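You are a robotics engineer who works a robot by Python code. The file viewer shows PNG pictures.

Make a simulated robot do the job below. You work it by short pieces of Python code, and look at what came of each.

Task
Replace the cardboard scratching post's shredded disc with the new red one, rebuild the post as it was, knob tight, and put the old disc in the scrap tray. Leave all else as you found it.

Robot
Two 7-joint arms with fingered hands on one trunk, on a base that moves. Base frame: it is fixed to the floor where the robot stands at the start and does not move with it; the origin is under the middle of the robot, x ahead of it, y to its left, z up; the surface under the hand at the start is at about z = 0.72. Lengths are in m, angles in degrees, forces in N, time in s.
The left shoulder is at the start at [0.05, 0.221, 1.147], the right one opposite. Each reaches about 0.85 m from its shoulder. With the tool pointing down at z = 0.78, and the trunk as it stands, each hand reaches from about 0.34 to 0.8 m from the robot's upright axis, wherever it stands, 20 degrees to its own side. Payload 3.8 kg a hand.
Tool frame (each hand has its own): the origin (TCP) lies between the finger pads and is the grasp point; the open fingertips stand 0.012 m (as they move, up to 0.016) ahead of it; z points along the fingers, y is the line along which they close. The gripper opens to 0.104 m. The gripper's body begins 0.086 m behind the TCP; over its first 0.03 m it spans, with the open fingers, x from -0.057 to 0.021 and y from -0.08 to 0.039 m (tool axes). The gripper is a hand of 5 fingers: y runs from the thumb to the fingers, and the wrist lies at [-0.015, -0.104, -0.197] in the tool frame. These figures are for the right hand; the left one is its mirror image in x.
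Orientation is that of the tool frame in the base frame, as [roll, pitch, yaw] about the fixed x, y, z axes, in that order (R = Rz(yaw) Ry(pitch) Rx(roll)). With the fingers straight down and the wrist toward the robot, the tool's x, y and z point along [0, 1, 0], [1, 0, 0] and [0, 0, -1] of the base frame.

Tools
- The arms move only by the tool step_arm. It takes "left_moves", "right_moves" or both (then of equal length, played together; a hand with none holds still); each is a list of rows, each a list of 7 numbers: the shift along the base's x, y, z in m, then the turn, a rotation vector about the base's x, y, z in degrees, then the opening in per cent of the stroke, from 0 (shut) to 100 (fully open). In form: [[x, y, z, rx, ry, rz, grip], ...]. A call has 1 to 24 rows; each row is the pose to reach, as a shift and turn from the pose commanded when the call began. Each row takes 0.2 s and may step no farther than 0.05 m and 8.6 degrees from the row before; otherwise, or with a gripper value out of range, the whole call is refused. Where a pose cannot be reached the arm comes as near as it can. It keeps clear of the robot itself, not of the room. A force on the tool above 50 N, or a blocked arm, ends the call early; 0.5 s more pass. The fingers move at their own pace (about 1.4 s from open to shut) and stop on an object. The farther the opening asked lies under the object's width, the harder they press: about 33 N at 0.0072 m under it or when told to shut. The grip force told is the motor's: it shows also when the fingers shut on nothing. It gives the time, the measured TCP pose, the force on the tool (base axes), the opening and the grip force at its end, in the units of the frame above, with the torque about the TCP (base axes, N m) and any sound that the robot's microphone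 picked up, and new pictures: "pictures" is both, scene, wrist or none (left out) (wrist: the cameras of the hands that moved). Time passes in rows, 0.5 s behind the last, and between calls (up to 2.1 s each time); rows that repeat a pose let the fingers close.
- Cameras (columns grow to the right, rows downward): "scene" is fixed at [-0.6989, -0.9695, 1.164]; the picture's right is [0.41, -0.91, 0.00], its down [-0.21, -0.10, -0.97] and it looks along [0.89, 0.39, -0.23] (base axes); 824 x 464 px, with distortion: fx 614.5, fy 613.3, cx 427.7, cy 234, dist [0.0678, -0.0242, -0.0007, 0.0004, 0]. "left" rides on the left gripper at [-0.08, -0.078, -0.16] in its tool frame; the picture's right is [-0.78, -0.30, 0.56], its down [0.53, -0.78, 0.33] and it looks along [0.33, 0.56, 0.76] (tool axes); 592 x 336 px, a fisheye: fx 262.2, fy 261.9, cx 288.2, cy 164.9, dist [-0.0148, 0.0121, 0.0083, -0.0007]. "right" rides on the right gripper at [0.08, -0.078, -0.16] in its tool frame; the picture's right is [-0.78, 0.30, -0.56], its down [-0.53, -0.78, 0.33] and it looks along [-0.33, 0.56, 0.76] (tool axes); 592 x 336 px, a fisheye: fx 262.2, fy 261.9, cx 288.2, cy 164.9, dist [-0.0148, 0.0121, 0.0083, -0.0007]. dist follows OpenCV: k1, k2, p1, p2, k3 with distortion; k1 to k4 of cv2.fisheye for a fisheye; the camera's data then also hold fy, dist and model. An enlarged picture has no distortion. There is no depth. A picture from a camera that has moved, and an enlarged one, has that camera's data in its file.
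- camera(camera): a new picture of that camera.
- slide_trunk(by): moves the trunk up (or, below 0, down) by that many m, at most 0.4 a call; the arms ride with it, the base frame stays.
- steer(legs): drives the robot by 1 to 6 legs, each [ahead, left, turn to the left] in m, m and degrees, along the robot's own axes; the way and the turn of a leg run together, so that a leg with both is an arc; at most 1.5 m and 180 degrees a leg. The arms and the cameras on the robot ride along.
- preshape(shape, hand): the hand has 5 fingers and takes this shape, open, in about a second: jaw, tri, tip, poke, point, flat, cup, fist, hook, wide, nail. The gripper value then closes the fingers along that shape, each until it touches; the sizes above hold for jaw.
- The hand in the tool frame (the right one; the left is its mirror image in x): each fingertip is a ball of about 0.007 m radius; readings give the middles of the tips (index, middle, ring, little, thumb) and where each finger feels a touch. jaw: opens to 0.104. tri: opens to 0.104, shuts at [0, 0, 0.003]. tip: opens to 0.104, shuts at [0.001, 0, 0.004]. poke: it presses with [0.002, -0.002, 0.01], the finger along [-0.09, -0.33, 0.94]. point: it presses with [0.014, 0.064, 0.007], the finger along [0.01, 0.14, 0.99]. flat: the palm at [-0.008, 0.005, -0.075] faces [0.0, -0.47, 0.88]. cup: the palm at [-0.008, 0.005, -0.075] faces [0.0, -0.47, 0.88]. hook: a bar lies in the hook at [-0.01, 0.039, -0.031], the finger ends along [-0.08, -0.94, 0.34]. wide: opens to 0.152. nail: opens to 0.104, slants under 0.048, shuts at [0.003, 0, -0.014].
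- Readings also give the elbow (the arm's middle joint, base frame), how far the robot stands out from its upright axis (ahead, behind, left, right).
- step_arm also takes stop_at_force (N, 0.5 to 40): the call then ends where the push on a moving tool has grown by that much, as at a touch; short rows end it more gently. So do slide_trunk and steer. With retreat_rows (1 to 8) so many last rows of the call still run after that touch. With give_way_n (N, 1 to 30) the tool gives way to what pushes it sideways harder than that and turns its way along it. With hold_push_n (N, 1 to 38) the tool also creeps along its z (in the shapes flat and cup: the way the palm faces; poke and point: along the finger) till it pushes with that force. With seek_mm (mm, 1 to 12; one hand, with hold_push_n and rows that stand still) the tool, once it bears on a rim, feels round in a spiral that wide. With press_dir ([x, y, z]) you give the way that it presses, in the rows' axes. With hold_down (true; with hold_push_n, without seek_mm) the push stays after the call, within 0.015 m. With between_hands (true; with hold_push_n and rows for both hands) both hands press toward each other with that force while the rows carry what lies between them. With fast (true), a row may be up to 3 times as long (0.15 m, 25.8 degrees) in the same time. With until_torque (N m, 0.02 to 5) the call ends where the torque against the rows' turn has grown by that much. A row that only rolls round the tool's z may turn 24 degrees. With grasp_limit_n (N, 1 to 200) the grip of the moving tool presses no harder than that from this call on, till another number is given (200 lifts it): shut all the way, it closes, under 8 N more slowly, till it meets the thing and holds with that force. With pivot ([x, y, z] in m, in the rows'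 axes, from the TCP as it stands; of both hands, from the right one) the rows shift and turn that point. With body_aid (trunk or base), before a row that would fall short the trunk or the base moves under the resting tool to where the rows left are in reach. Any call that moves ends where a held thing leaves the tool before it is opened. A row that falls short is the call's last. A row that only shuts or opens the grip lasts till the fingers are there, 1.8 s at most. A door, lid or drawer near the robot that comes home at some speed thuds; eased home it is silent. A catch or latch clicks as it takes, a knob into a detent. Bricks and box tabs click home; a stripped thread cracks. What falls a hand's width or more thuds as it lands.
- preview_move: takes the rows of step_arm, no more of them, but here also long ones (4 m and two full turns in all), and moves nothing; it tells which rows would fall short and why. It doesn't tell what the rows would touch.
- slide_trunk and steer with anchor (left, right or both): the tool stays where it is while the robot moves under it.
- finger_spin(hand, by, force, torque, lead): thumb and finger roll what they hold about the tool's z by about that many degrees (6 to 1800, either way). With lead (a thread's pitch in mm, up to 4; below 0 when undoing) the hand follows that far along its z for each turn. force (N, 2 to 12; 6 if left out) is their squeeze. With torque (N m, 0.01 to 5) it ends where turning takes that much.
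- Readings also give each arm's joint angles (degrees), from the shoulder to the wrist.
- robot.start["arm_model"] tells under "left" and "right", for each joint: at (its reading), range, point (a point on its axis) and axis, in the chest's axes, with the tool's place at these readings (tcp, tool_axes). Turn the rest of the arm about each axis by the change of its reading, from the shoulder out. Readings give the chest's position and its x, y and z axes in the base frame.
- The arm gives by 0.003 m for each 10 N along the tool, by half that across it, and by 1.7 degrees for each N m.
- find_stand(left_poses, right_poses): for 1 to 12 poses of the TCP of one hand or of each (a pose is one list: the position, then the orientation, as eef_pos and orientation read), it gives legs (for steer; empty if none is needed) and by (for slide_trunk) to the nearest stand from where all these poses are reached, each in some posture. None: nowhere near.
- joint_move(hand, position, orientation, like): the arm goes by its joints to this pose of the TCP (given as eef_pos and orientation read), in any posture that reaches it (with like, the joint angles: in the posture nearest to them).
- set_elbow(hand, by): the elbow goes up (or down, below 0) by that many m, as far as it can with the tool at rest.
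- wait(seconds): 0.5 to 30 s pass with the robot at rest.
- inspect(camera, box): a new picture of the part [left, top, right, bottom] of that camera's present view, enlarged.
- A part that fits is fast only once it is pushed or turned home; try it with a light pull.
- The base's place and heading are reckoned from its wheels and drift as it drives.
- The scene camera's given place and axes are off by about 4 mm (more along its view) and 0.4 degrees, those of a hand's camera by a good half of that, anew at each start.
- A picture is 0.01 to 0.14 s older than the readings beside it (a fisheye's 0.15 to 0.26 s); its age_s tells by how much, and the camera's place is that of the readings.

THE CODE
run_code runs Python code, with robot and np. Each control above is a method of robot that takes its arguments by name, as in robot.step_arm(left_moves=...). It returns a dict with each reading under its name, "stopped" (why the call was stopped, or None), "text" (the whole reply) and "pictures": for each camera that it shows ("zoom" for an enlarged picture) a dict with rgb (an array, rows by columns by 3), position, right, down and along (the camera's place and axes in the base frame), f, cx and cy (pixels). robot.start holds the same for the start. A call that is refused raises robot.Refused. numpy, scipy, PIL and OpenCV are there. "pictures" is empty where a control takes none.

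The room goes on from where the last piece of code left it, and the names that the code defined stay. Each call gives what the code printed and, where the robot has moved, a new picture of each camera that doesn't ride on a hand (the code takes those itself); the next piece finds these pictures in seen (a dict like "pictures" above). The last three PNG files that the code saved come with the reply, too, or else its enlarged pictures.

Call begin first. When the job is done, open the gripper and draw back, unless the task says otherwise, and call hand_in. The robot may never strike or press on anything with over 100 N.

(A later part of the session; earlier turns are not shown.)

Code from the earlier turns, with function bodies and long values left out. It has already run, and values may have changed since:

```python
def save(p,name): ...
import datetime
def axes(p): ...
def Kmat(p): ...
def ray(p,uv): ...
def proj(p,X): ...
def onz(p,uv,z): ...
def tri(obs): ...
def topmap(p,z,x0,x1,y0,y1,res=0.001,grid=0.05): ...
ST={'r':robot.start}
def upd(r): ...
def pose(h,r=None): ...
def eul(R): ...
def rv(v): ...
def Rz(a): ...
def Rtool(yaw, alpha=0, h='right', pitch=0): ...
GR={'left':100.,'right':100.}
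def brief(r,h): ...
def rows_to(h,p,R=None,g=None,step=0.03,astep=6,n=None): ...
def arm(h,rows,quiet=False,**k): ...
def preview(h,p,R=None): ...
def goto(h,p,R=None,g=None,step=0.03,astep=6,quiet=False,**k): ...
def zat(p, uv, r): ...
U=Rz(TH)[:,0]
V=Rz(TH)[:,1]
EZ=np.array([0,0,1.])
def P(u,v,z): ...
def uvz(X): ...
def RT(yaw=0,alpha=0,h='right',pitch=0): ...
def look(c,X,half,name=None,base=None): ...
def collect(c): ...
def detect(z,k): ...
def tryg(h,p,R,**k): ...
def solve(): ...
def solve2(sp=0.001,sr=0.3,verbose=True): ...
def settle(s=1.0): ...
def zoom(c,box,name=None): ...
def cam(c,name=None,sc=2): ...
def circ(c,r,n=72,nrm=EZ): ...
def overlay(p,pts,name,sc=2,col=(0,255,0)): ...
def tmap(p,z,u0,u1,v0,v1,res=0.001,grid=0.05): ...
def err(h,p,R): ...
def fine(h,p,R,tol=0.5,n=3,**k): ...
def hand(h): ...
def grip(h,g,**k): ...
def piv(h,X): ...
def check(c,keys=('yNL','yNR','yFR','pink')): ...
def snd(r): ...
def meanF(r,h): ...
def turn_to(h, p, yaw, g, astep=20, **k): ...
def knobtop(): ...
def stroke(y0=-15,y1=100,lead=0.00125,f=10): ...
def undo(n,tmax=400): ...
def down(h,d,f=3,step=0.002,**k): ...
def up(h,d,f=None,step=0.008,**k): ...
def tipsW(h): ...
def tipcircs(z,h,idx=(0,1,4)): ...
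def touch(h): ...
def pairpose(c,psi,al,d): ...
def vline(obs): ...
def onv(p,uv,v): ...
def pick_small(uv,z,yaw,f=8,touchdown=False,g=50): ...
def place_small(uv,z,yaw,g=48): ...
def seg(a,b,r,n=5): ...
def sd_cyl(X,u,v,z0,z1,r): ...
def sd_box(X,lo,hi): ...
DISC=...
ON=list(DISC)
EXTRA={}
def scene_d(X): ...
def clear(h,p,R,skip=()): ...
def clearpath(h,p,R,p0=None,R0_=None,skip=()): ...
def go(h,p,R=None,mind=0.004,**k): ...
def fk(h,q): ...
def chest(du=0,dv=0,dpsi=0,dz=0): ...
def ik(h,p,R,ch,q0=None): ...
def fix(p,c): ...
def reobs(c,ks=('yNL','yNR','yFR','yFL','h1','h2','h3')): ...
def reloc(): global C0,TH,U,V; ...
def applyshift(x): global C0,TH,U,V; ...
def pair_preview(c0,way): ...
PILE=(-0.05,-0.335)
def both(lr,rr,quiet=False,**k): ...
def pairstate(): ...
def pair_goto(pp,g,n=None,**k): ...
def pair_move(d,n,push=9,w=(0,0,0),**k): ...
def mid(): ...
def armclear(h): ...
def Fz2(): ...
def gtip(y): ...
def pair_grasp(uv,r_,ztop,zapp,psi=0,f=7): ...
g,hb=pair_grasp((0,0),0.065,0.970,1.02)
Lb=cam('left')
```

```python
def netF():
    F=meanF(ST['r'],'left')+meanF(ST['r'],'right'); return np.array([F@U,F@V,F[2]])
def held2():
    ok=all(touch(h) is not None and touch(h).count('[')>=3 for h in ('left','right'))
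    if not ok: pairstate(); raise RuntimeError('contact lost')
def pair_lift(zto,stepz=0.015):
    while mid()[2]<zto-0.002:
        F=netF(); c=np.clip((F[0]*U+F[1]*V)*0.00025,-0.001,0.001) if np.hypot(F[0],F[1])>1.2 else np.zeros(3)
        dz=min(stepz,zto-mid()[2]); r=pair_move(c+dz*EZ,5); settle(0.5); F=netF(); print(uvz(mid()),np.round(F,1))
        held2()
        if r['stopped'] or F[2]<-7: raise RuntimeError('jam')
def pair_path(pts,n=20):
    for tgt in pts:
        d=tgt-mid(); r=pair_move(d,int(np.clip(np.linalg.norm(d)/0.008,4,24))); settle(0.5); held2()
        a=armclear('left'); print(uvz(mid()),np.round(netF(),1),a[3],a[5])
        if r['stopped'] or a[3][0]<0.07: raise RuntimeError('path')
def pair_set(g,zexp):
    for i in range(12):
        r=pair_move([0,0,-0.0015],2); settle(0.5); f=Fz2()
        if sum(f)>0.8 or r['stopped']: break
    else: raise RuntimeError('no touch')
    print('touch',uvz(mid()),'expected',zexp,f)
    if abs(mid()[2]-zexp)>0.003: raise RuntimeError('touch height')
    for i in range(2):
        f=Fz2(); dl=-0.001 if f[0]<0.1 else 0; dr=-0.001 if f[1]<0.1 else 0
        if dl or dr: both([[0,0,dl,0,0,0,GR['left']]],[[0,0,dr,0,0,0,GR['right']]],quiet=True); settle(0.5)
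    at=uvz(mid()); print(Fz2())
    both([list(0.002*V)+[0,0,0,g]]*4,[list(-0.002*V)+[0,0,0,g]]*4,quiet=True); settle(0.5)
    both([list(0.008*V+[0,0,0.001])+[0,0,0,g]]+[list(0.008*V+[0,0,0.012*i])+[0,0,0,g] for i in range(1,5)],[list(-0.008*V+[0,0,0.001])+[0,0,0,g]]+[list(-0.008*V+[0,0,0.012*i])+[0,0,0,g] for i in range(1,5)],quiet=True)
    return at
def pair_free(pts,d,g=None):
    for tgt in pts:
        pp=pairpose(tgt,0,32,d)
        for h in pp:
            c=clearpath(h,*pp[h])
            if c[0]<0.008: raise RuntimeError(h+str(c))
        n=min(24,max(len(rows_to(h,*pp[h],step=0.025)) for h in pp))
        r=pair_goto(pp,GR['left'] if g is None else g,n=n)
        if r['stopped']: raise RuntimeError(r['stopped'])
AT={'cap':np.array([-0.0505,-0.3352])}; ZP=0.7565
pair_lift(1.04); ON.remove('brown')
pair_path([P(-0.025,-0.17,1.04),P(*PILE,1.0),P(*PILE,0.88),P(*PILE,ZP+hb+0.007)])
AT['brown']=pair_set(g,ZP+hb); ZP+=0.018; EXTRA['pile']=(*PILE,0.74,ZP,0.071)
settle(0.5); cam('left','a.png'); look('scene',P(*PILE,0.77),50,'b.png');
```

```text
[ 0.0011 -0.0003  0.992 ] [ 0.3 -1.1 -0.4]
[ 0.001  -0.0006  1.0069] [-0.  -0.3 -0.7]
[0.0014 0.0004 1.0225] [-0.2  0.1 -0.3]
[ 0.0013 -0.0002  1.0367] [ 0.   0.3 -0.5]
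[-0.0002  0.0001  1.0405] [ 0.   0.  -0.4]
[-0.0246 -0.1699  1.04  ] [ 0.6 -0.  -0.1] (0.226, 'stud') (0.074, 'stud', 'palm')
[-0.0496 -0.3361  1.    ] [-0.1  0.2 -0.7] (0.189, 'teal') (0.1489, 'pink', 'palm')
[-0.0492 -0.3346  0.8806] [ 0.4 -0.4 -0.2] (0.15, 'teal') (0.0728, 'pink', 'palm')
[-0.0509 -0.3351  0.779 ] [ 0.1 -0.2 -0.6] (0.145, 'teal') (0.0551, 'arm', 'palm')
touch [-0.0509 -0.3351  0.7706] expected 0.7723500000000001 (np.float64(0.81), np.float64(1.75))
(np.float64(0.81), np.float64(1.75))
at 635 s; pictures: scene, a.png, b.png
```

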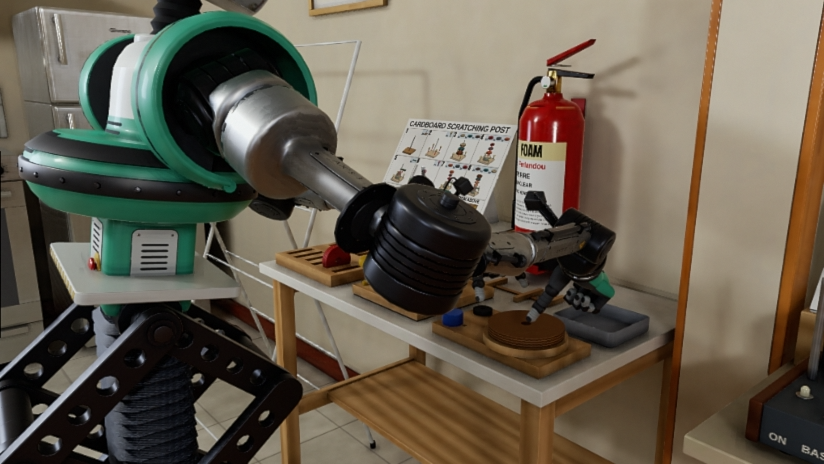

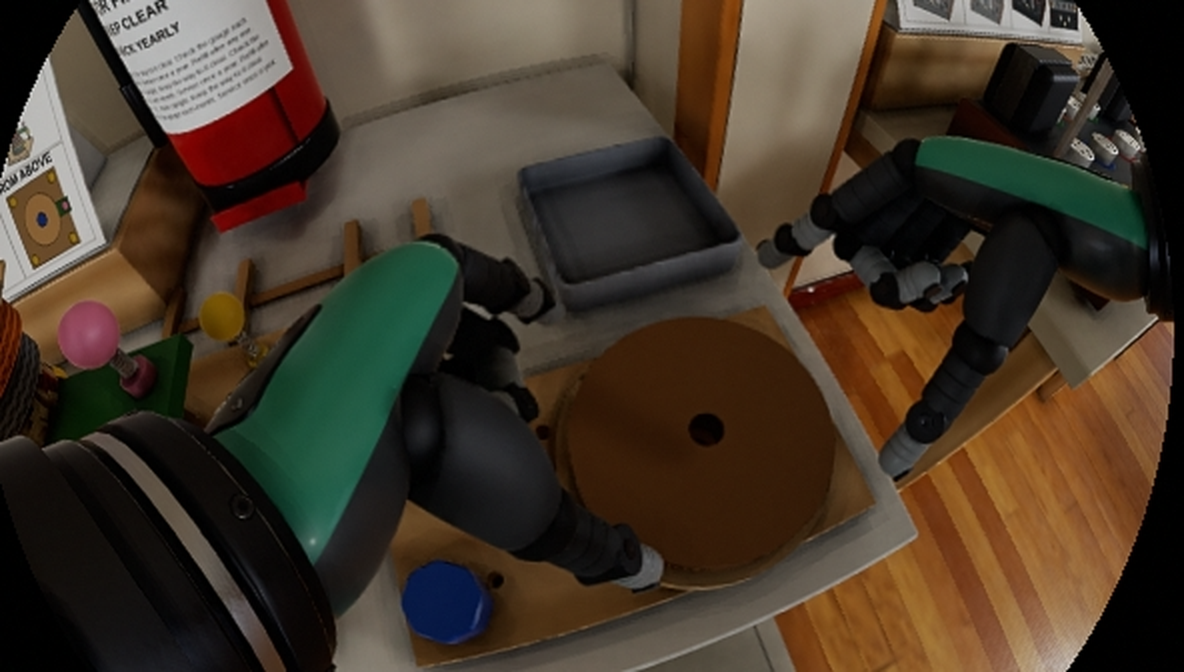

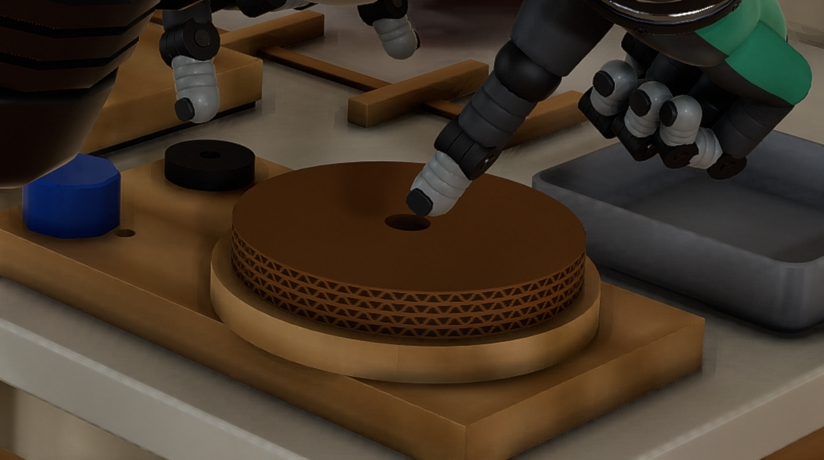

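```python
CURL=np.array([[x,y,z,0.011] for x,z in [(-0.010,-0.036),(-0.028,-0.039),(-0.045,-0.046)] for y in (-0.005,0.012,0.03)]+[[x,0.033,-0.065,0.011] for x in (-0.01,-0.028,-0.046)])
def clear_curl(h,p,R,shape='tip',keys=('pink','arm','y11','y1-1','y-11','y-1-1','knob','washer','rod','stud','tray')):
    B=CURL.copy() if shape=='tip' else CURL[[3,4,5,6,7,8,10,11]].copy()
    if h=='left': B[:,0]*=-1
    X=uvz(np.array(p)+B[:,:3]@R.T)
    return min((round(float((d-B[:,3]).min()),4),k) for k,d in scene_d(X).items() if k in keys)
for nm in ('teal','beige','orange'):
    r_,zb=DISC[nm]; pp=pairpose(P(0,0,zb+0.015),0,32,0.707*(r_+0.007)+0.012); print(nm,clear_curl('right',*pp['right']),clear('right',*pp['right']))
def remove_pair(nm):
    global ZP
    r_,zb=DISC[nm]; y=0.707*(r_+0.007)
    pair_free([P(*PILE,1.0),P(-0.025,-0.17,1.045),P(0,0,1.04)],y+0.02,gtip(y+0.008))
    g,hb=pair_grasp((0,0),r_,zb+0.018,1.0); print(g,hb)
    pair_lift(1.04); ON.remove(nm)
    pair_path([P(-0.025,-0.17,1.04),P(*PILE,1.0),P(*PILE,0.89),P(*PILE,ZP+hb+0.005)])
    AT[nm]=pair_set(g,ZP+hb-0.001); ZP+=0.018; EXTRA['pile']=(*PILE,0.74,ZP,0.071)
    settle(0.5); cam('left','a.png'); look('scene',P(*PILE,0.78),50,'b.png')
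remove_pair('teal')
```

```text
teal (0.0416, 'pink') (0.0545, 'teal', 'thumbbase')
beige (0.0233, 'pink') (0.0387, 'teal', 'thumbbase')
orange (0.0052, 'pink') (0.0251, 'teal', 'thumbbase')
left tcp [-0.0016  0.0454  0.9494] idx [0.0515 0.0433 0.946 ] thumb [-0.0558  0.0445  0.9468] F uvz [ 0.2 -0.2 -0. ] w 0.0916 None
right tcp [ 0.0014 -0.0446  0.9496] idx [ 0.0539 -0.0413  0.9471] thumb [-0.0527 -0.0426  0.9469] F uvz [0.1 0.1 0.1] w 0.0923 None
left tcp [-0.0006  0.0483  0.9489] idx [0.0407 0.0469 0.9452] thumb [-0.0436  0.0479  0.944 ] F uvz [ 0.8  5.  -0.1] w 0.0725 left_touch: [[-0.0023, 0.0383, 0.0052], -, -, -, [-0.0022, -0.0392, 0.0059]]
right tcp [ 0.0026 -0.047   0.9491] idx [ 0.0444 -0.0466  0.9458] thumb [-0.0446 -0.0464  0.9454] F uvz [-0.4 -5.2  0.2] w 0.0767 right_touch: [[0.0017, 0.0381, 0.0062], -, -, -, [0.0015, -0.0427, 0.0049]]
89.0360655737705 0.015449999999999964
[ 0.0011 -0.0006  0.9637] [ 0.   0.  -0.7]
[0.0006 0.0002 0.9791] [-0.1 -0.2 -0.2]
[0.0015 0.0002 0.9936] [ 0.  -0.3 -0.4]
[ 0.0003 -0.0001  1.0097] [0.3 0.3 0. ]
[0.0001 0.0002 1.0241] [ 0.4  0.3 -0.2]
[0.0005 0.0003 1.0389] [ 0.4 -0.6 -0.3]
[-0.0246 -0.1704  1.0391] [-0.5 -0.2  0.1] (0.222, 'stud') (0.0731, 'stud', 'palm')
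[-0.0492 -0.3343  1.0019] [-0.1 -0.1 -0.2] (0.2, 'beige') (0.1503, 'pink', 'palm')
[-0.0506 -0.3365  0.8892] [ 0.2 -0.2 -0.8] (0.169, 'beige') (0.0804, 'pink', 'palm')
[-0.0503 -0.3338  0.7943] [ 0.  -0.4 -0.1] (0.155, 'beige') (0.0566, 'arm', 'palm')
touch [-0.0503 -0.3341  0.7877] expected 0.7889499999999999 (np.float64(2.02), np.float64(0.27))
(np.float64(2.02), np.float64(0.27))
at 694 s; pictures: scene, a.png, b.png
```

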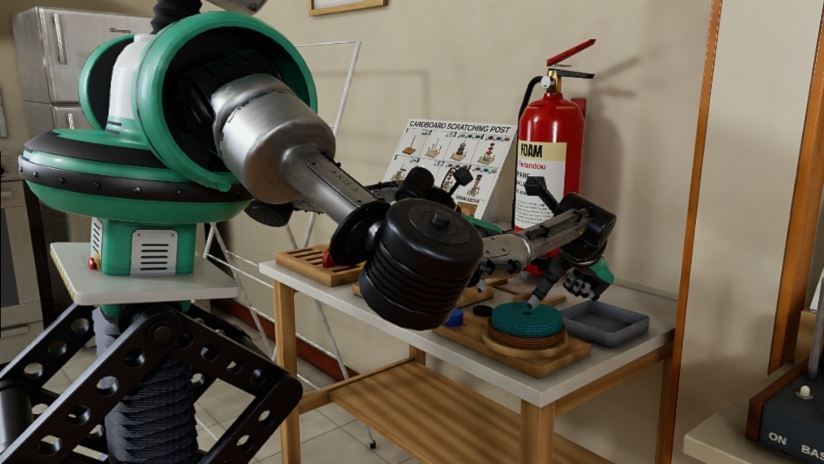

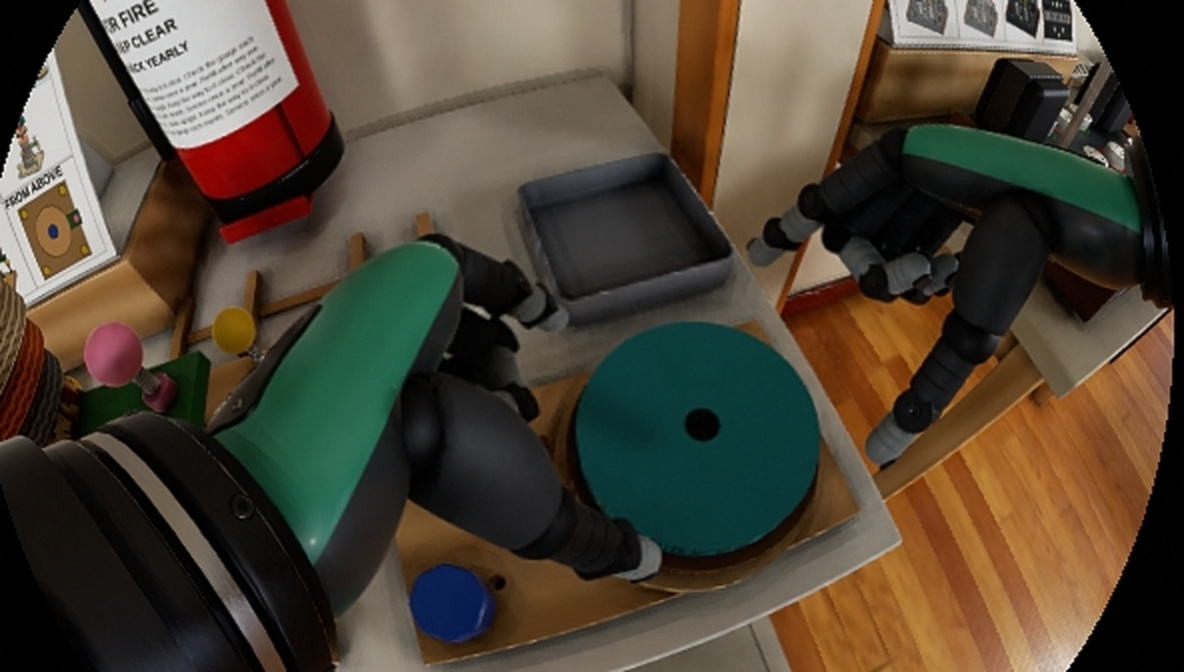

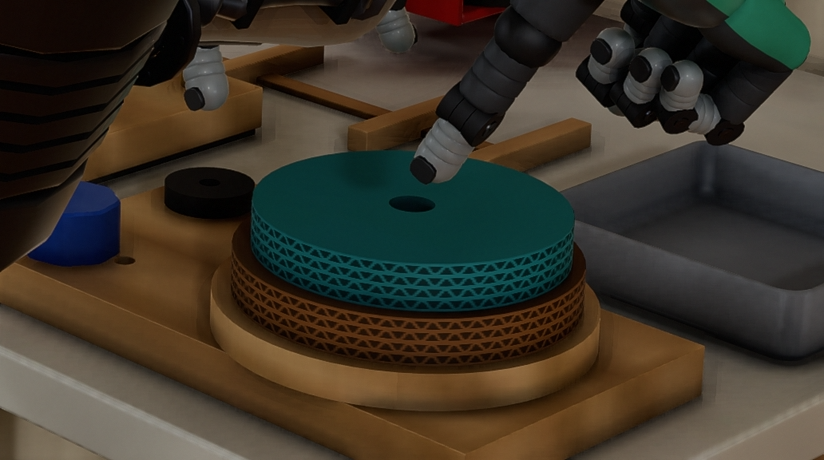

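```python
print(armclear('left'),armclear('right')); print(ST['r']['left_joint angles'],ST['r']['right_joint angles'])
pair_free([P(*PILE,0.95)],0.065)
print(uvz(ST['r']['left_elbow']),uvz(ST['r']['right_elbow']))
def elbow_to(h,z):
    dz=z-ST['r'][h+'_elbow'][2]
    if abs(dz)>0.015:
        r=upd(robot.set_elbow(hand=h,by=float(dz))); print(h,'elbow',uvz(r[h+'_elbow']),r['stopped'],r[h+'_joint angles'])
elbow_to('right',1.10); elbow_to('left',1.05)
remove_pair('beige'); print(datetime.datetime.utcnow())
```

```text
('elbow', [-0.268, 0.145, 0.95], 'forearm axis', (0.157, 'beige'), 'hand', (0.0575, 'arm', 'palm')) ('elbow', [-0.478, -0.555, 1.007], 'forearm axis', (0.15, 'amp'), 'hand', (0.0887, 'pile', 'thumbbase'))
[54.4, 10.7, -66.8, 92.6, 15.8, -64.6, 88.9] [27.9, 60.4, -25.5, 97.4, 84.1, -47.8, 15.4]
[-0.2408  0.1409  0.9863] [-0.4751 -0.5732  1.0447]
right elbow [-0.4772 -0.586   1.0979] None [55.8, 75.8, -47.7, 102.2, 98.8, -48.2, 21.5]
left elbow [-0.2144  0.1657  1.046 ] None [76.5, 15.9, -73.4, 100.2, 34.5, -72.0, 97.3]
left t 709.2 stop: stopped in row 3 (right hand): the force on the tool changed by as much as was asked; the commanded pose now lies on the row's line, as far along as the tool got p [0.4878, -0.3939, 0.9304] o [-179.8, 32.0, 65.8] F [-0.4, 0.3, 0.6] T [0.02, -0.03, 0.0] w 0.0853 ff 0.0
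    right_touch: [[0.0032, 0.0343, 0.009], -, -, -, [0.0038, -0.0377, 0.0071]] | left joints allow a turn about the tool's z of: [190.0, -140.0] | right joints allow a turn about the tool's z of: [120.0, -130.0] | stopped in row 3 (right hand): the force on the tool changed by as much as was asked; the commanded pose now lies on the row's line, as far along as the tool got
right [0.4513, -0.4775, 0.9301] [-179.8, -31.9, 65.3] [0.0, -3.2, -0.7]
Traceback (most recent call last):
  File "code56", line 10, in <module>
    remove_pair('beige'); print(datetime.datetime.utcnow())
    ~~~~~~~~~~~^^^^^^^^^
  File "code55", line 14, in remove_pair
    g,hb=pair_grasp((0,0),r_,zb+0.018,1.0); print(g,hb)
         ~~~~~~~~~~^^^^^^^^^^^^^^^^^^^^^^^
  File "code53", line 14, in pair_grasp
    stage(zapp,y+0.012,0.025); stage(zt+0.01,y+0.012); stage(zt,y+0.006,0.005,stop_at_force=4); stage(zt,y-0.001,0.003,stop_at_force=4)
                                                                                                ~~~~~^^^^^^^^^^^^^^^^^^^^^^^^^^^^^^^^^^
  File "code53", line 12, in stage
    if rr['stopped']: raise RuntimeError(rr['stopped'])
                      ^^^^^^^^^^^^^^^^^^^^^^^^^^^^^^^^^
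RuntimeError: stopped in row 3 (right hand): the force on the tool changed by as much as was asked; the commanded pose now lies on the row's line, as far along as the tool got
at 709 s; pictures: scene
```

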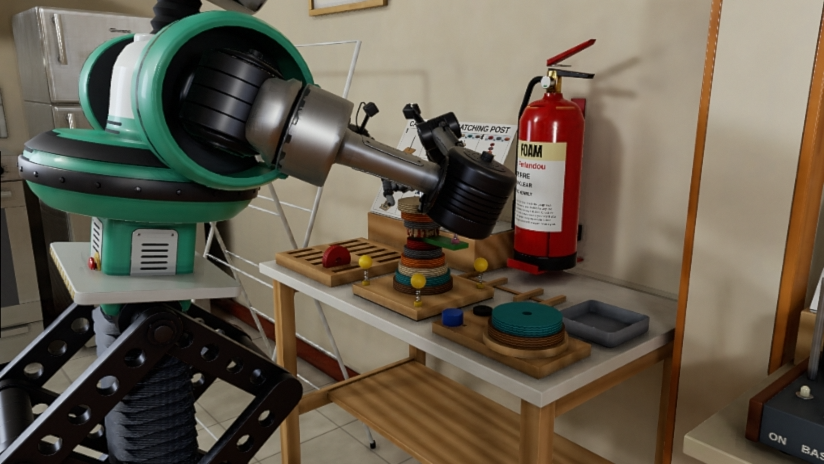

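```python
settle(0.6); pairstate(); print(GR,ST['r']['left_finger_force'],ST['r']['right_finger_force'])
Lb=cam('left','a.png'); Rb=cam('right','b.png')
```

```text
left tcp [-0.0003  0.045   0.9305] idx [0.0496 0.044  0.9263] thumb [-0.0497  0.0437  0.9281] F uvz [-0.4 -0.5  0.3] w 0.0853 None
right tcp [ 0.001  -0.0459  0.9302] idx [ 0.0381 -0.042   0.9245] thumb [-0.0415 -0.0455  0.9264] F uvz [ 0.3 -2.9  0.1] w 0.0911 right_touch: [[0.0028, 0.0348, 0.0093], -, -, -, [0.0036, -0.0384, 0.0065]]
{'left': 82.08196721311475, 'right': 82.08196721311475} 0.2 6.5
at 710 s; pictures: scene, a.png, b.png
```

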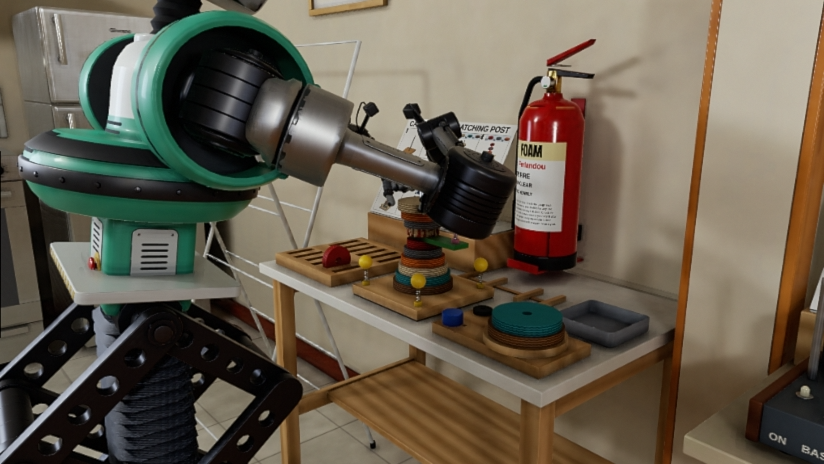

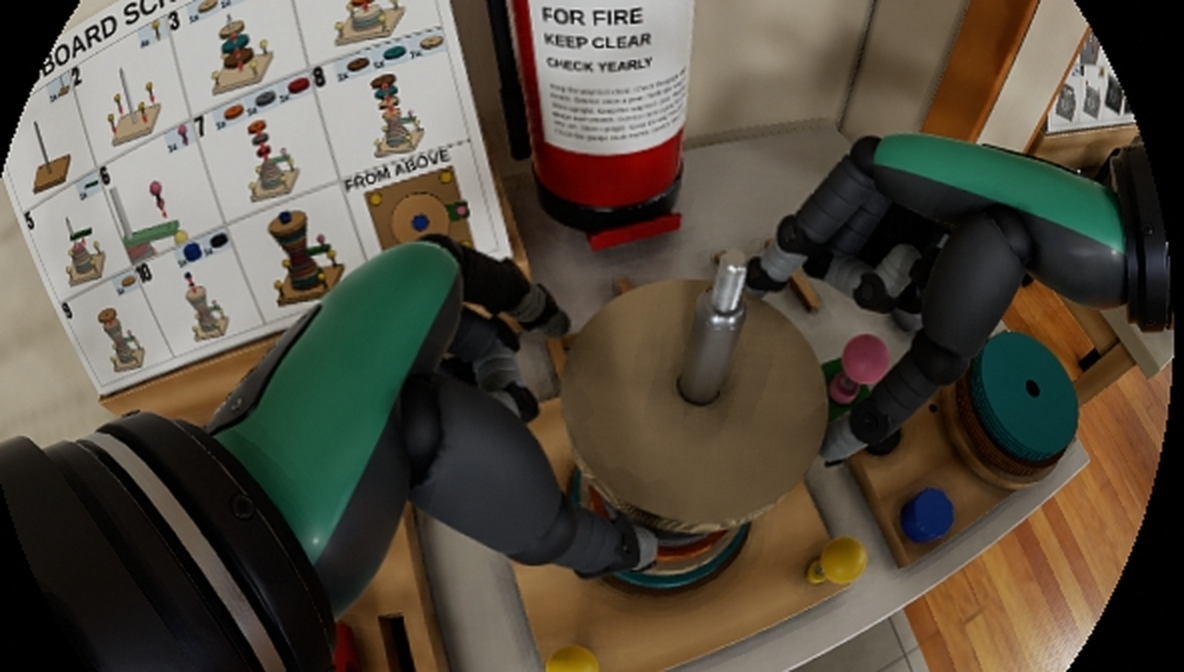

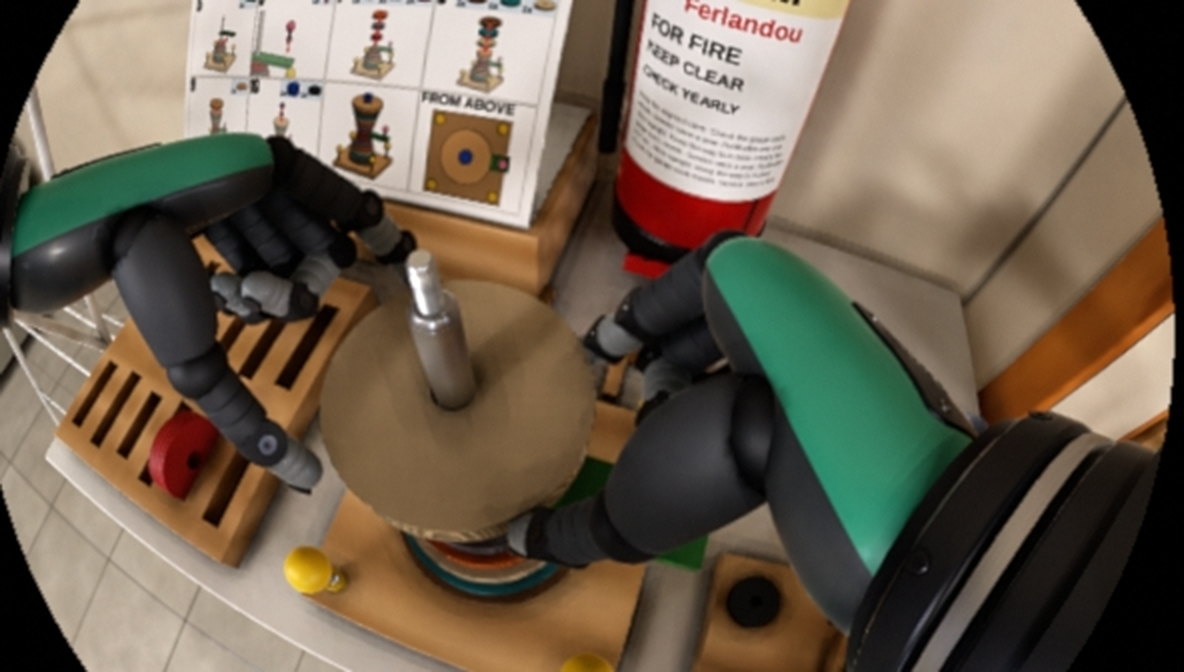

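```python
both([[0,0,0,0,0,0,100]],[list(-0.003*V)+[0,0,0,100]],quiet=True); settle(0.6); pairstate()
pair_free([P(0,0,0.945)],0.058,100)
upd(robot.preshape(shape='tip',hand='right')); upd(robot.preshape(shape='tip',hand='left')); settle(0.5); pairstate()
for g_ in (90,82,70,100):
    both([[0,0,0,0,0,0,g_]],[[0,0,0,0,0,0,g_]],quiet=True); settle(0.8); print(g_,[ (ST['r'][h+'_grip_width'],ST['r'][h+'_fingertips'][0],ST['r'][h+'_fingertips'][4]) for h in ('left','right')])
```

```text
left tcp [-0.0004  0.0454  0.9304] idx [0.0592 0.0448 0.9285] thumb [-0.0604  0.0441  0.9293] F uvz [0.1 0.4 0. ] w 0.097 None
right tcp [ 0.0022 -0.0485  0.9308] idx [ 0.0558 -0.0463  0.9264] thumb [-0.0564 -0.0475  0.9289] F uvz [-0.   0.1 -0.4] w 0.0945 None
left tcp [0.0006 0.0584 0.9466] idx [0.0602 0.0578 0.9454] thumb [-0.0594  0.0571  0.9448] F uvz [0.3 0.1 0.1] w 0.097 None
right tcp [-0.0019 -0.0578  0.9454] idx [ 0.0552 -0.0559  0.9437] thumb [-0.0616 -0.0564  0.9451] F uvz [ 0.5 -0.2 -0.1] w 0.0986 None
90 [(0.0955, [0.0004, 0.0537, 0.0033], [0.0, -0.0554, 0.003]), (0.0912, [-0.0003, 0.0536, 0.004], [0.0, -0.0555, 0.0038])]
82 [(0.0837, [-0.0003, 0.0499, 0.0043], [0.0005, -0.0495, 0.0036]), (0.0834, [-0.0002, 0.0485, 0.0037], [0.0003, -0.0505, 0.0034])]
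70 [(0.0719, [-0.0004, 0.044, 0.0037], [-0.0004, -0.0455, 0.0034]), (0.073, [0.0001, 0.0429, 0.0038], [-0.0003, -0.0439, 0.0035])]
100 [(0.0993, [-0.0002, 0.0563, 0.0036], [-0.0001, -0.0591, 0.002]), (0.1018, [-0.0002, 0.0576, 0.0017], [-0.0007, -0.0587, 0.0023])]
at 722 s; pictures: scene
```

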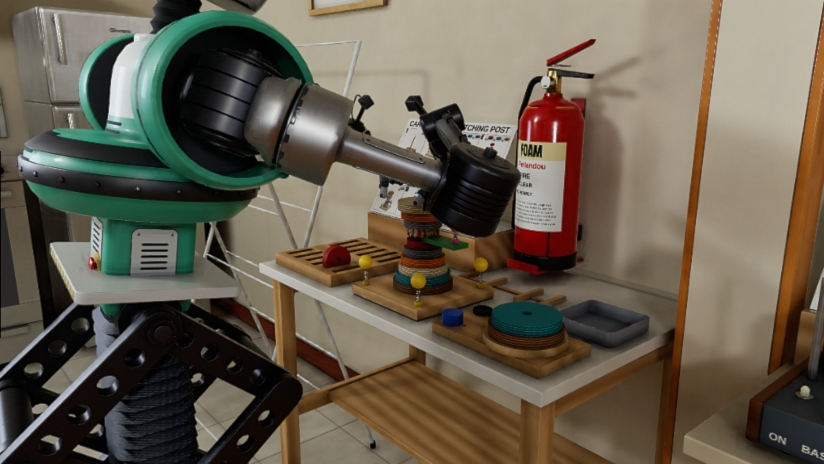

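```python
def pair_grasp(uv,r_,ztop,zapp,psi=0,f=7):
    Rr=r_+0.007; y=0.707*Rr; g=100.; zt=ztop-0.003
    def stage(z,d,step=0.012,**k):
        pp=pairpose(P(*uv,z),psi,32,d)
        for h in pp:
            c=clearpath(h,*pp[h]); 
            if c[0]<0.008: raise RuntimeError(h+str(c))
        n=min(24,max(len(rows_to(h,*pp[h],step=step)) for h in pp))
        rr=pair_goto(pp,g,n=n,**k)
        if rr['stopped']: raise RuntimeError(rr['stopped'])
        settle(0.5)
    if zapp: stage(zapp,y+0.010,0.025)
    stage(zt+0.012,y+0.008); stage(zt,y+0.004,0.005,stop_at_force=4); stage(zt,y-0.001,0.003,stop_at_force=4)
    pairstate()
    gc=gtip(y-0.016)
    both([[0,0,0,0,0,0,gc]],[[0,0,0,0,0,0,gc]],grasp_limit_n=f,quiet=True); settle(1.2); pairstate(); held2()
    pair_move([0,0,0],4); settle(0.5)
    return g,mid()[2]-(ztop-0.018)
g,hb=pair_grasp((0,0),0.053,0.934,None); print(g,hb)
pair_lift(1.04); ON.remove('beige')
pair_path([P(-0.025,-0.17,1.04),P(*PILE,1.0),P(*PILE,0.90),P(*PILE,ZP+hb+0.005)])
AT['beige']=pair_set(g,ZP+hb-0.0015); ZP+=0.018; EXTRA['pile']=(*PILE,0.74,ZP,0.071)
settle(0.5); cam('left','a.png'); look('scene',P(*PILE,0.78),50,'b.png');
```

```text
left tcp [0.001  0.0415 0.9315] idx [0.0573 0.0396 0.9284] thumb [-0.0581  0.0403  0.93  ] F uvz [0.4 0.  0.4] w 0.0993 None
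right tcp [ 0.0011 -0.0416  0.9305] idx [ 0.0587 -0.0405  0.9288] thumb [-0.0576 -0.0413  0.9284] F uvz [-0.1 -0.3  0.3] w 0.1018 None
left tcp [0.0024 0.0427 0.9304] idx [0.0355 0.0414 0.9268] thumb [-0.0359  0.0418  0.9278] F uvz [ 0.2  4.9 -0.2] w 0.0553 left_touch: [[-0.0008, 0.0323, 0.0062], -, -, -, [-0.0009, -0.0352, 0.004]]
right tcp [ 0.0023 -0.0434  0.9305] idx [ 0.0395 -0.0421  0.927 ] thumb [-0.0424 -0.0424  0.9273] F uvz [ 2.2 -4.8  0.2] w 0.0737 right_touch: [[0.0018, 0.0336, 0.0057], -, -, -, [0.0035, -0.0411, 0.0068]]
100.0 0.014799999999999924
[ 0.0022 -0.0006  0.9445] [ 0.8 -0.2  0. ]
[ 0.0021 -0.0008  0.9597] [ 0.8  0.1 -0.7]
[0.003  0.0003 0.9755] [ 0.7 -0.6 -0.8]
[0.003  0.0005 0.9902] [ 0.1 -0.7 -0.2]
[ 0.0029 -0.0002  1.005 ] [-0.2  0.3 -0.2]
[ 0.0021 -0.0001  1.0198] [ 0.2 -0.6 -0.3]
[ 0.0019 -0.0003  1.0345] [-0.1  0.4 -0.3]
[0.002  0.0001 1.0402] [ 0.3 -0.3 -0.2]
[-0.0253 -0.1708  1.0407] [ 0.6  0.1 -0.8] (0.226, 'stud') (0.0782, 'stud', 'palm')
[-0.0502 -0.335   1.0006] [ 0.3 -0.  -0.6] (0.203, 'stud') (0.1525, 'pink', 'palm')
[-0.0494 -0.3351  0.8995] [-0.   0.1 -0.1] (0.186, 'orange') (0.0859, 'pink', 'palm')
[-0.0507 -0.3349  0.8118] [-0.4  0.4 -0.3] (0.161, 'orange') (0.0615, 'arm', 'palm')
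touch [-0.0498 -0.335   0.8052] expected 0.8058 (np.float64(1.89), np.float64(0.42))
(np.float64(1.89), np.float64(0.42))
at 775 s; pictures: scene, a.png, b.png
```

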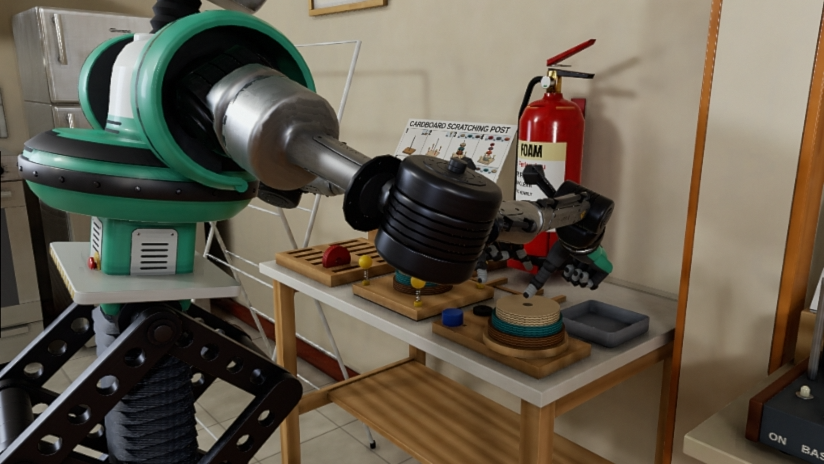

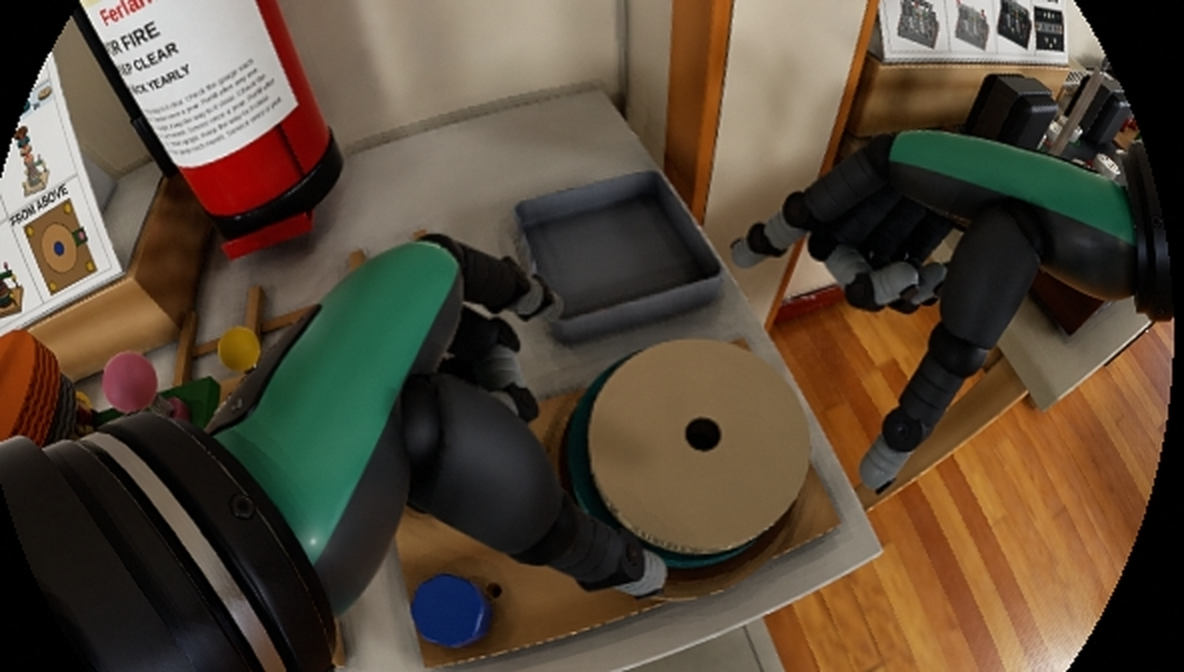

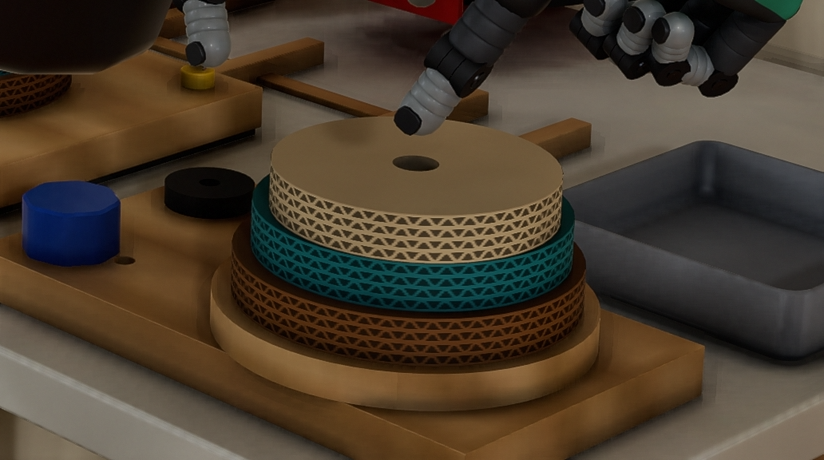

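```python
pair_free([P(*PILE,1.02)],0.06,100)
go('left',P(-0.05,-0.1,1.06),RT(0,32,'left')); go('left',P(-0.04,0.20,1.0),RT(-25,20,'left',10))
upd(robot.preshape(shape='tri',hand='right')); GR['right']=100
AL=27
def tri_pose(uv,ztop,yaw,al=AL):
    R=RT(yaw,al); n=Rz(yaw)@V
    return P(*uv,ztop-0.0045)-0.0016*n,R
on0=list(ON)
for nm in ('orange','grey','red'):
    for yaw in (0,15,30,45):
        p,R=tri_pose((0,0),DISC[nm][1]+0.018,yaw); print(nm,yaw,clear('right',p,R),clear('right',p,R,skip=('rod','stud')),clear_curl('right',p,R,'tri'),int(ik('right',p,R,chest())[1]))
    ON.remove(nm)
ON[:]=on0
p,R=tri_pose((0,0),0.916,30)
go('right',P(-0.03,-0.15,1.05),RT(15,AL)); go('right',P(0,0,1.05),R); elbow_to('right',1.13); go('right',p+[0,0,0.04],R,step=0.015); settle(0.8); hand('right')
Lb=cam('left','a.png'); Rb=cam('right','b.png')
```

```text
orange 0 (0.0214, 'rod', 'palm') (0.0404, 'orange', 'thumbbase') (0.0224, 'pink') 39
orange 15 (0.0214, 'rod', 'palm') (0.0404, 'orange', 'thumbbase') (0.0241, 'pink') 41
orange 30 (0.0214, 'rod', 'palm') (0.0404, 'orange', 'thumbbase') (0.0255, 'rod') 39
orange 45 (0.0214, 'rod', 'palm') (0.0404, 'orange', 'thumbbase') (0.0255, 'rod') 33
grey 0 (0.018, 'rod', 'palm') (0.03, 'pink', 'palm') (0.0158, 'pink') 38
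grey 15 (0.018, 'rod', 'palm') (0.0417, 'pink', 'palm') (0.0179, 'pink') 40
grey 30 (0.018, 'rod', 'palm') (0.0418, 'grey', 'thumbbase') (0.0255, 'rod') 38
grey 45 (0.018, 'rod', 'palm') (0.0366, 'pink', 'thumbbase') (0.0255, 'rod') 32
red 0 (0.0155, 'pink', 'palm') (0.0155, 'pink', 'palm') (0.0157, 'pink') 38
red 15 (0.018, 'rod', 'palm') (0.027, 'pink', 'palm') (0.0178, 'pink') 39
red 30 (0.018, 'rod', 'palm') (0.0323, 'pink', 'thumbbase') (0.0234, 'arm') 37
red 45 (0.018, 'rod', 'palm') (0.0235, 'pink', 'thumbbase') (0.025, 'arm') 31
right elbow [-0.2505 -0.3824  1.1352] None [94.3, 16.2, -72.1, 77.6, 87.9, -61.0, 33.1]
right tcp [-0.0003 -0.001   0.9511] w 0.1024 ff 0.1
 tips uvz [[0.0418, 0.0339, 0.9515], [0.0535, 0.0229, 0.9443], [0.0181, -0.0451, 0.9897], [0.0235, -0.0568, 0.9905], [-0.0537, -0.0301, 0.9484]]
  []
at 796 s; pictures: scene, a.png, b.png
```

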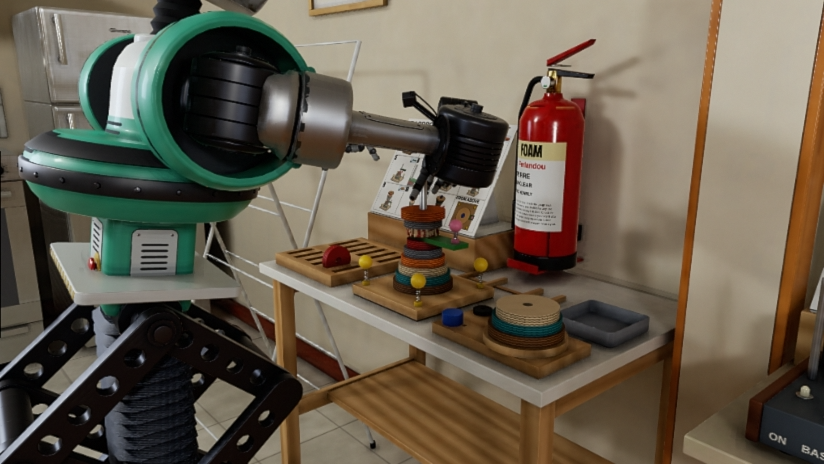

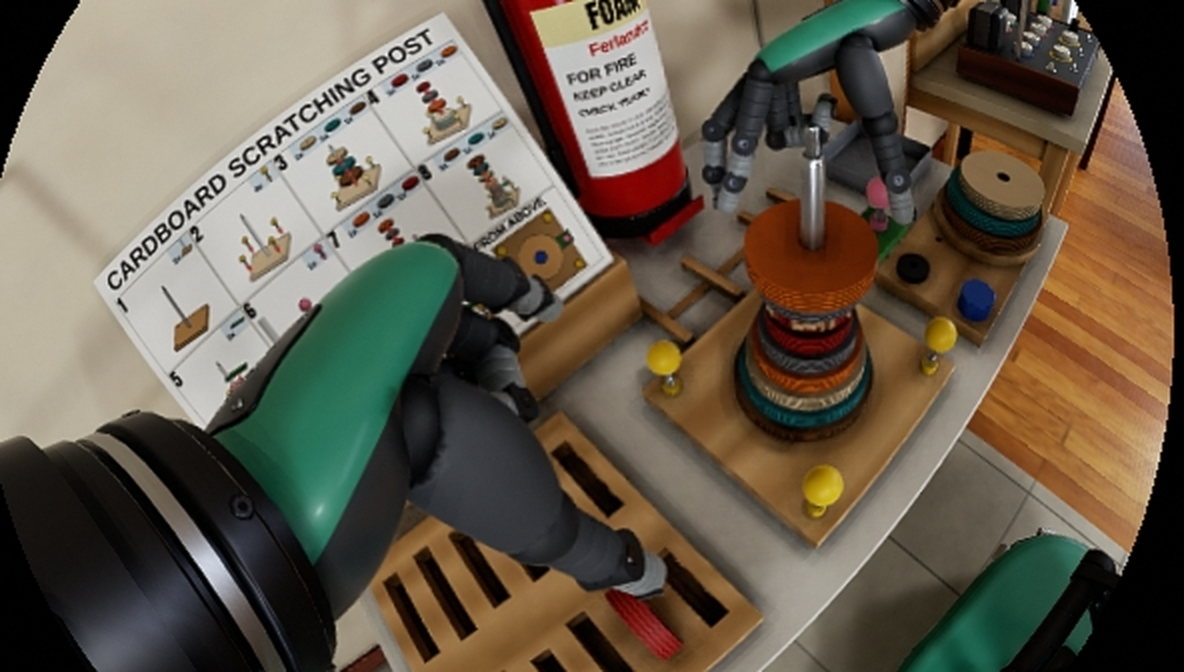

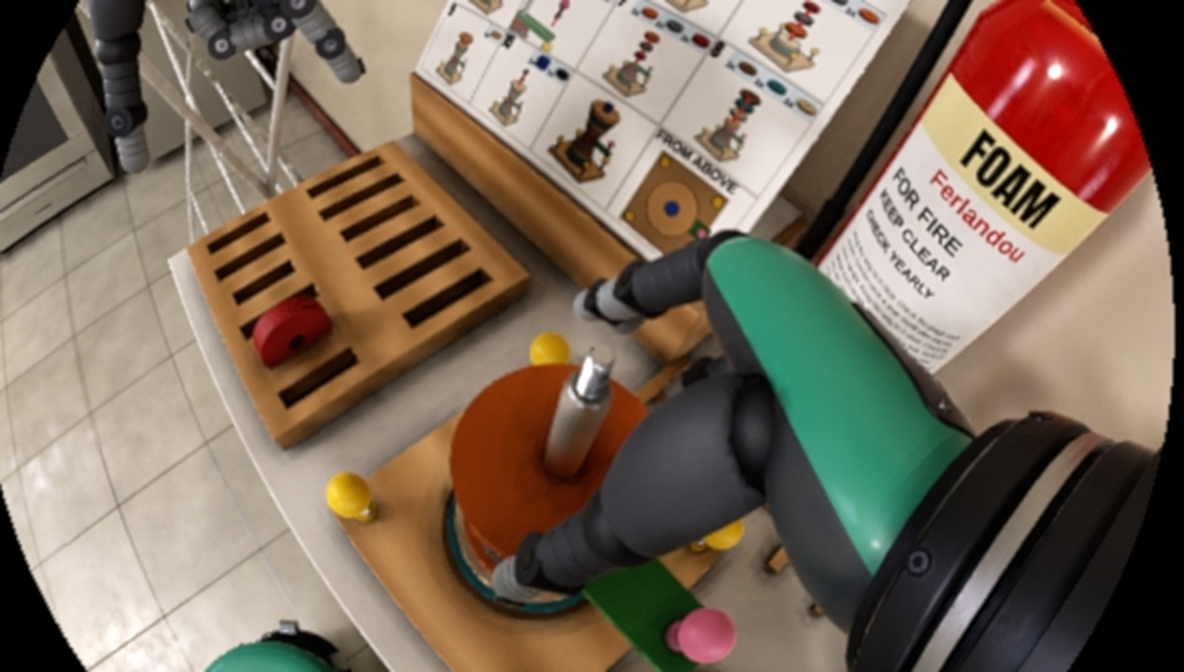

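```python
AL=24
def Fuv(h):
    F=meanF(ST['r'],h); return np.array([F@U,F@V,F[2]])
def tri_grasp(uv,ztop,yaw,f=10,h='right'):
    p,R=tri_pose(uv,ztop,yaw,AL)
    go(h,p+[0,0,0.02],R,step=0.012); fine(h,p+[0,0,0.02],R,tol=1.2,n=1)
    r=goto(h,p,R,step=0.003,stop_at_force=3,quiet=True); settle(0.5)
    if r['stopped']: hand(h); raise RuntimeError('touch on the way down')
    e,w=err(h,p,R)
    if np.linalg.norm(e)>1.6: goto(h,p,R,quiet=True); settle(0.5)
    grip(h,0,grasp_limit_n=f,quiet=True); settle(1.0); hand(h); print('F',np.round(Fuv(h),1),ST['r'][h+'_torque'])
    return pose(h)[0][2]-(ztop-0.018)
def held1(h,n=3):
    t=touch(h)
    if t is None or t.count('[')-1<min(n,2): hand(h); raise RuntimeError('contact lost')
def lift1(h,zto,stepz=0.015):
    while pose(h)[0][2]<zto-0.002:
        F=Fuv(h); c=np.clip((F[0]*U+F[1]*V)*0.0003,-0.0012,0.0012) if np.hypot(F[0],F[1])>1.0 else np.zeros(3)
        dz=min(stepz,zto-pose(h)[0][2]); d=c+dz*EZ
        r=arm(h,[list(d*(i+1)/4)+[0,0,0,GR[h]] for i in range(4)],quiet=True,stop_at_force=6); settle(0.5); F=Fuv(h); print(uvz(pose(h)[0]),np.round(F,1),ST['r'][h+'_torque'])
        held1(h)
        if r['stopped'] or F[2]<-5: raise RuntimeError('jam')
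hb=tri_grasp((0,0),0.916,30)
lift1('right',pose('right')[0][2]+0.01); print(touch('right'))
look('left',P(0,0,0.93),45,'a.png'); zoom('scene',[385,175,465,245],'b.png'); look('right',P(0,0,0.92),90,'c.png');
```

```text
fine err [-0.1 -0.9  1.5] [ 0.11 -0.08  0.23]
right tcp [ 0.0009 -0.0017  0.911 ] w 0.0884 ff 9.7
 tips uvz [[0.038, 0.0323, 0.9115], [0.0477, 0.0181, 0.9035], [0.0197, -0.0471, 0.96], [0.0284, -0.0589, 0.9614], [-0.0473, -0.0288, 0.9084]]
  ['right_touch: [[0.0087, 0.0441, 0.0015], [-0.0094, 0.0447, 0.0038], -, -, [-0.0009, -0.0476, -0.003]]']
F [-0.5 -0.4  0.2] [-0.01, 0.02, -0.02]
[ 0.0017 -0.0004  0.9213] [-1.  -0.  -0.2] [-0.02, -0.01, -0.01]
right_touch: [[0.0091, 0.044, 0.0017], [-0.0091, 0.0444, 0.0042], -, -, [0.0007, -0.0474, -0.0046]]
at 811 s; pictures: scene, a.png, b.png, c.png
```

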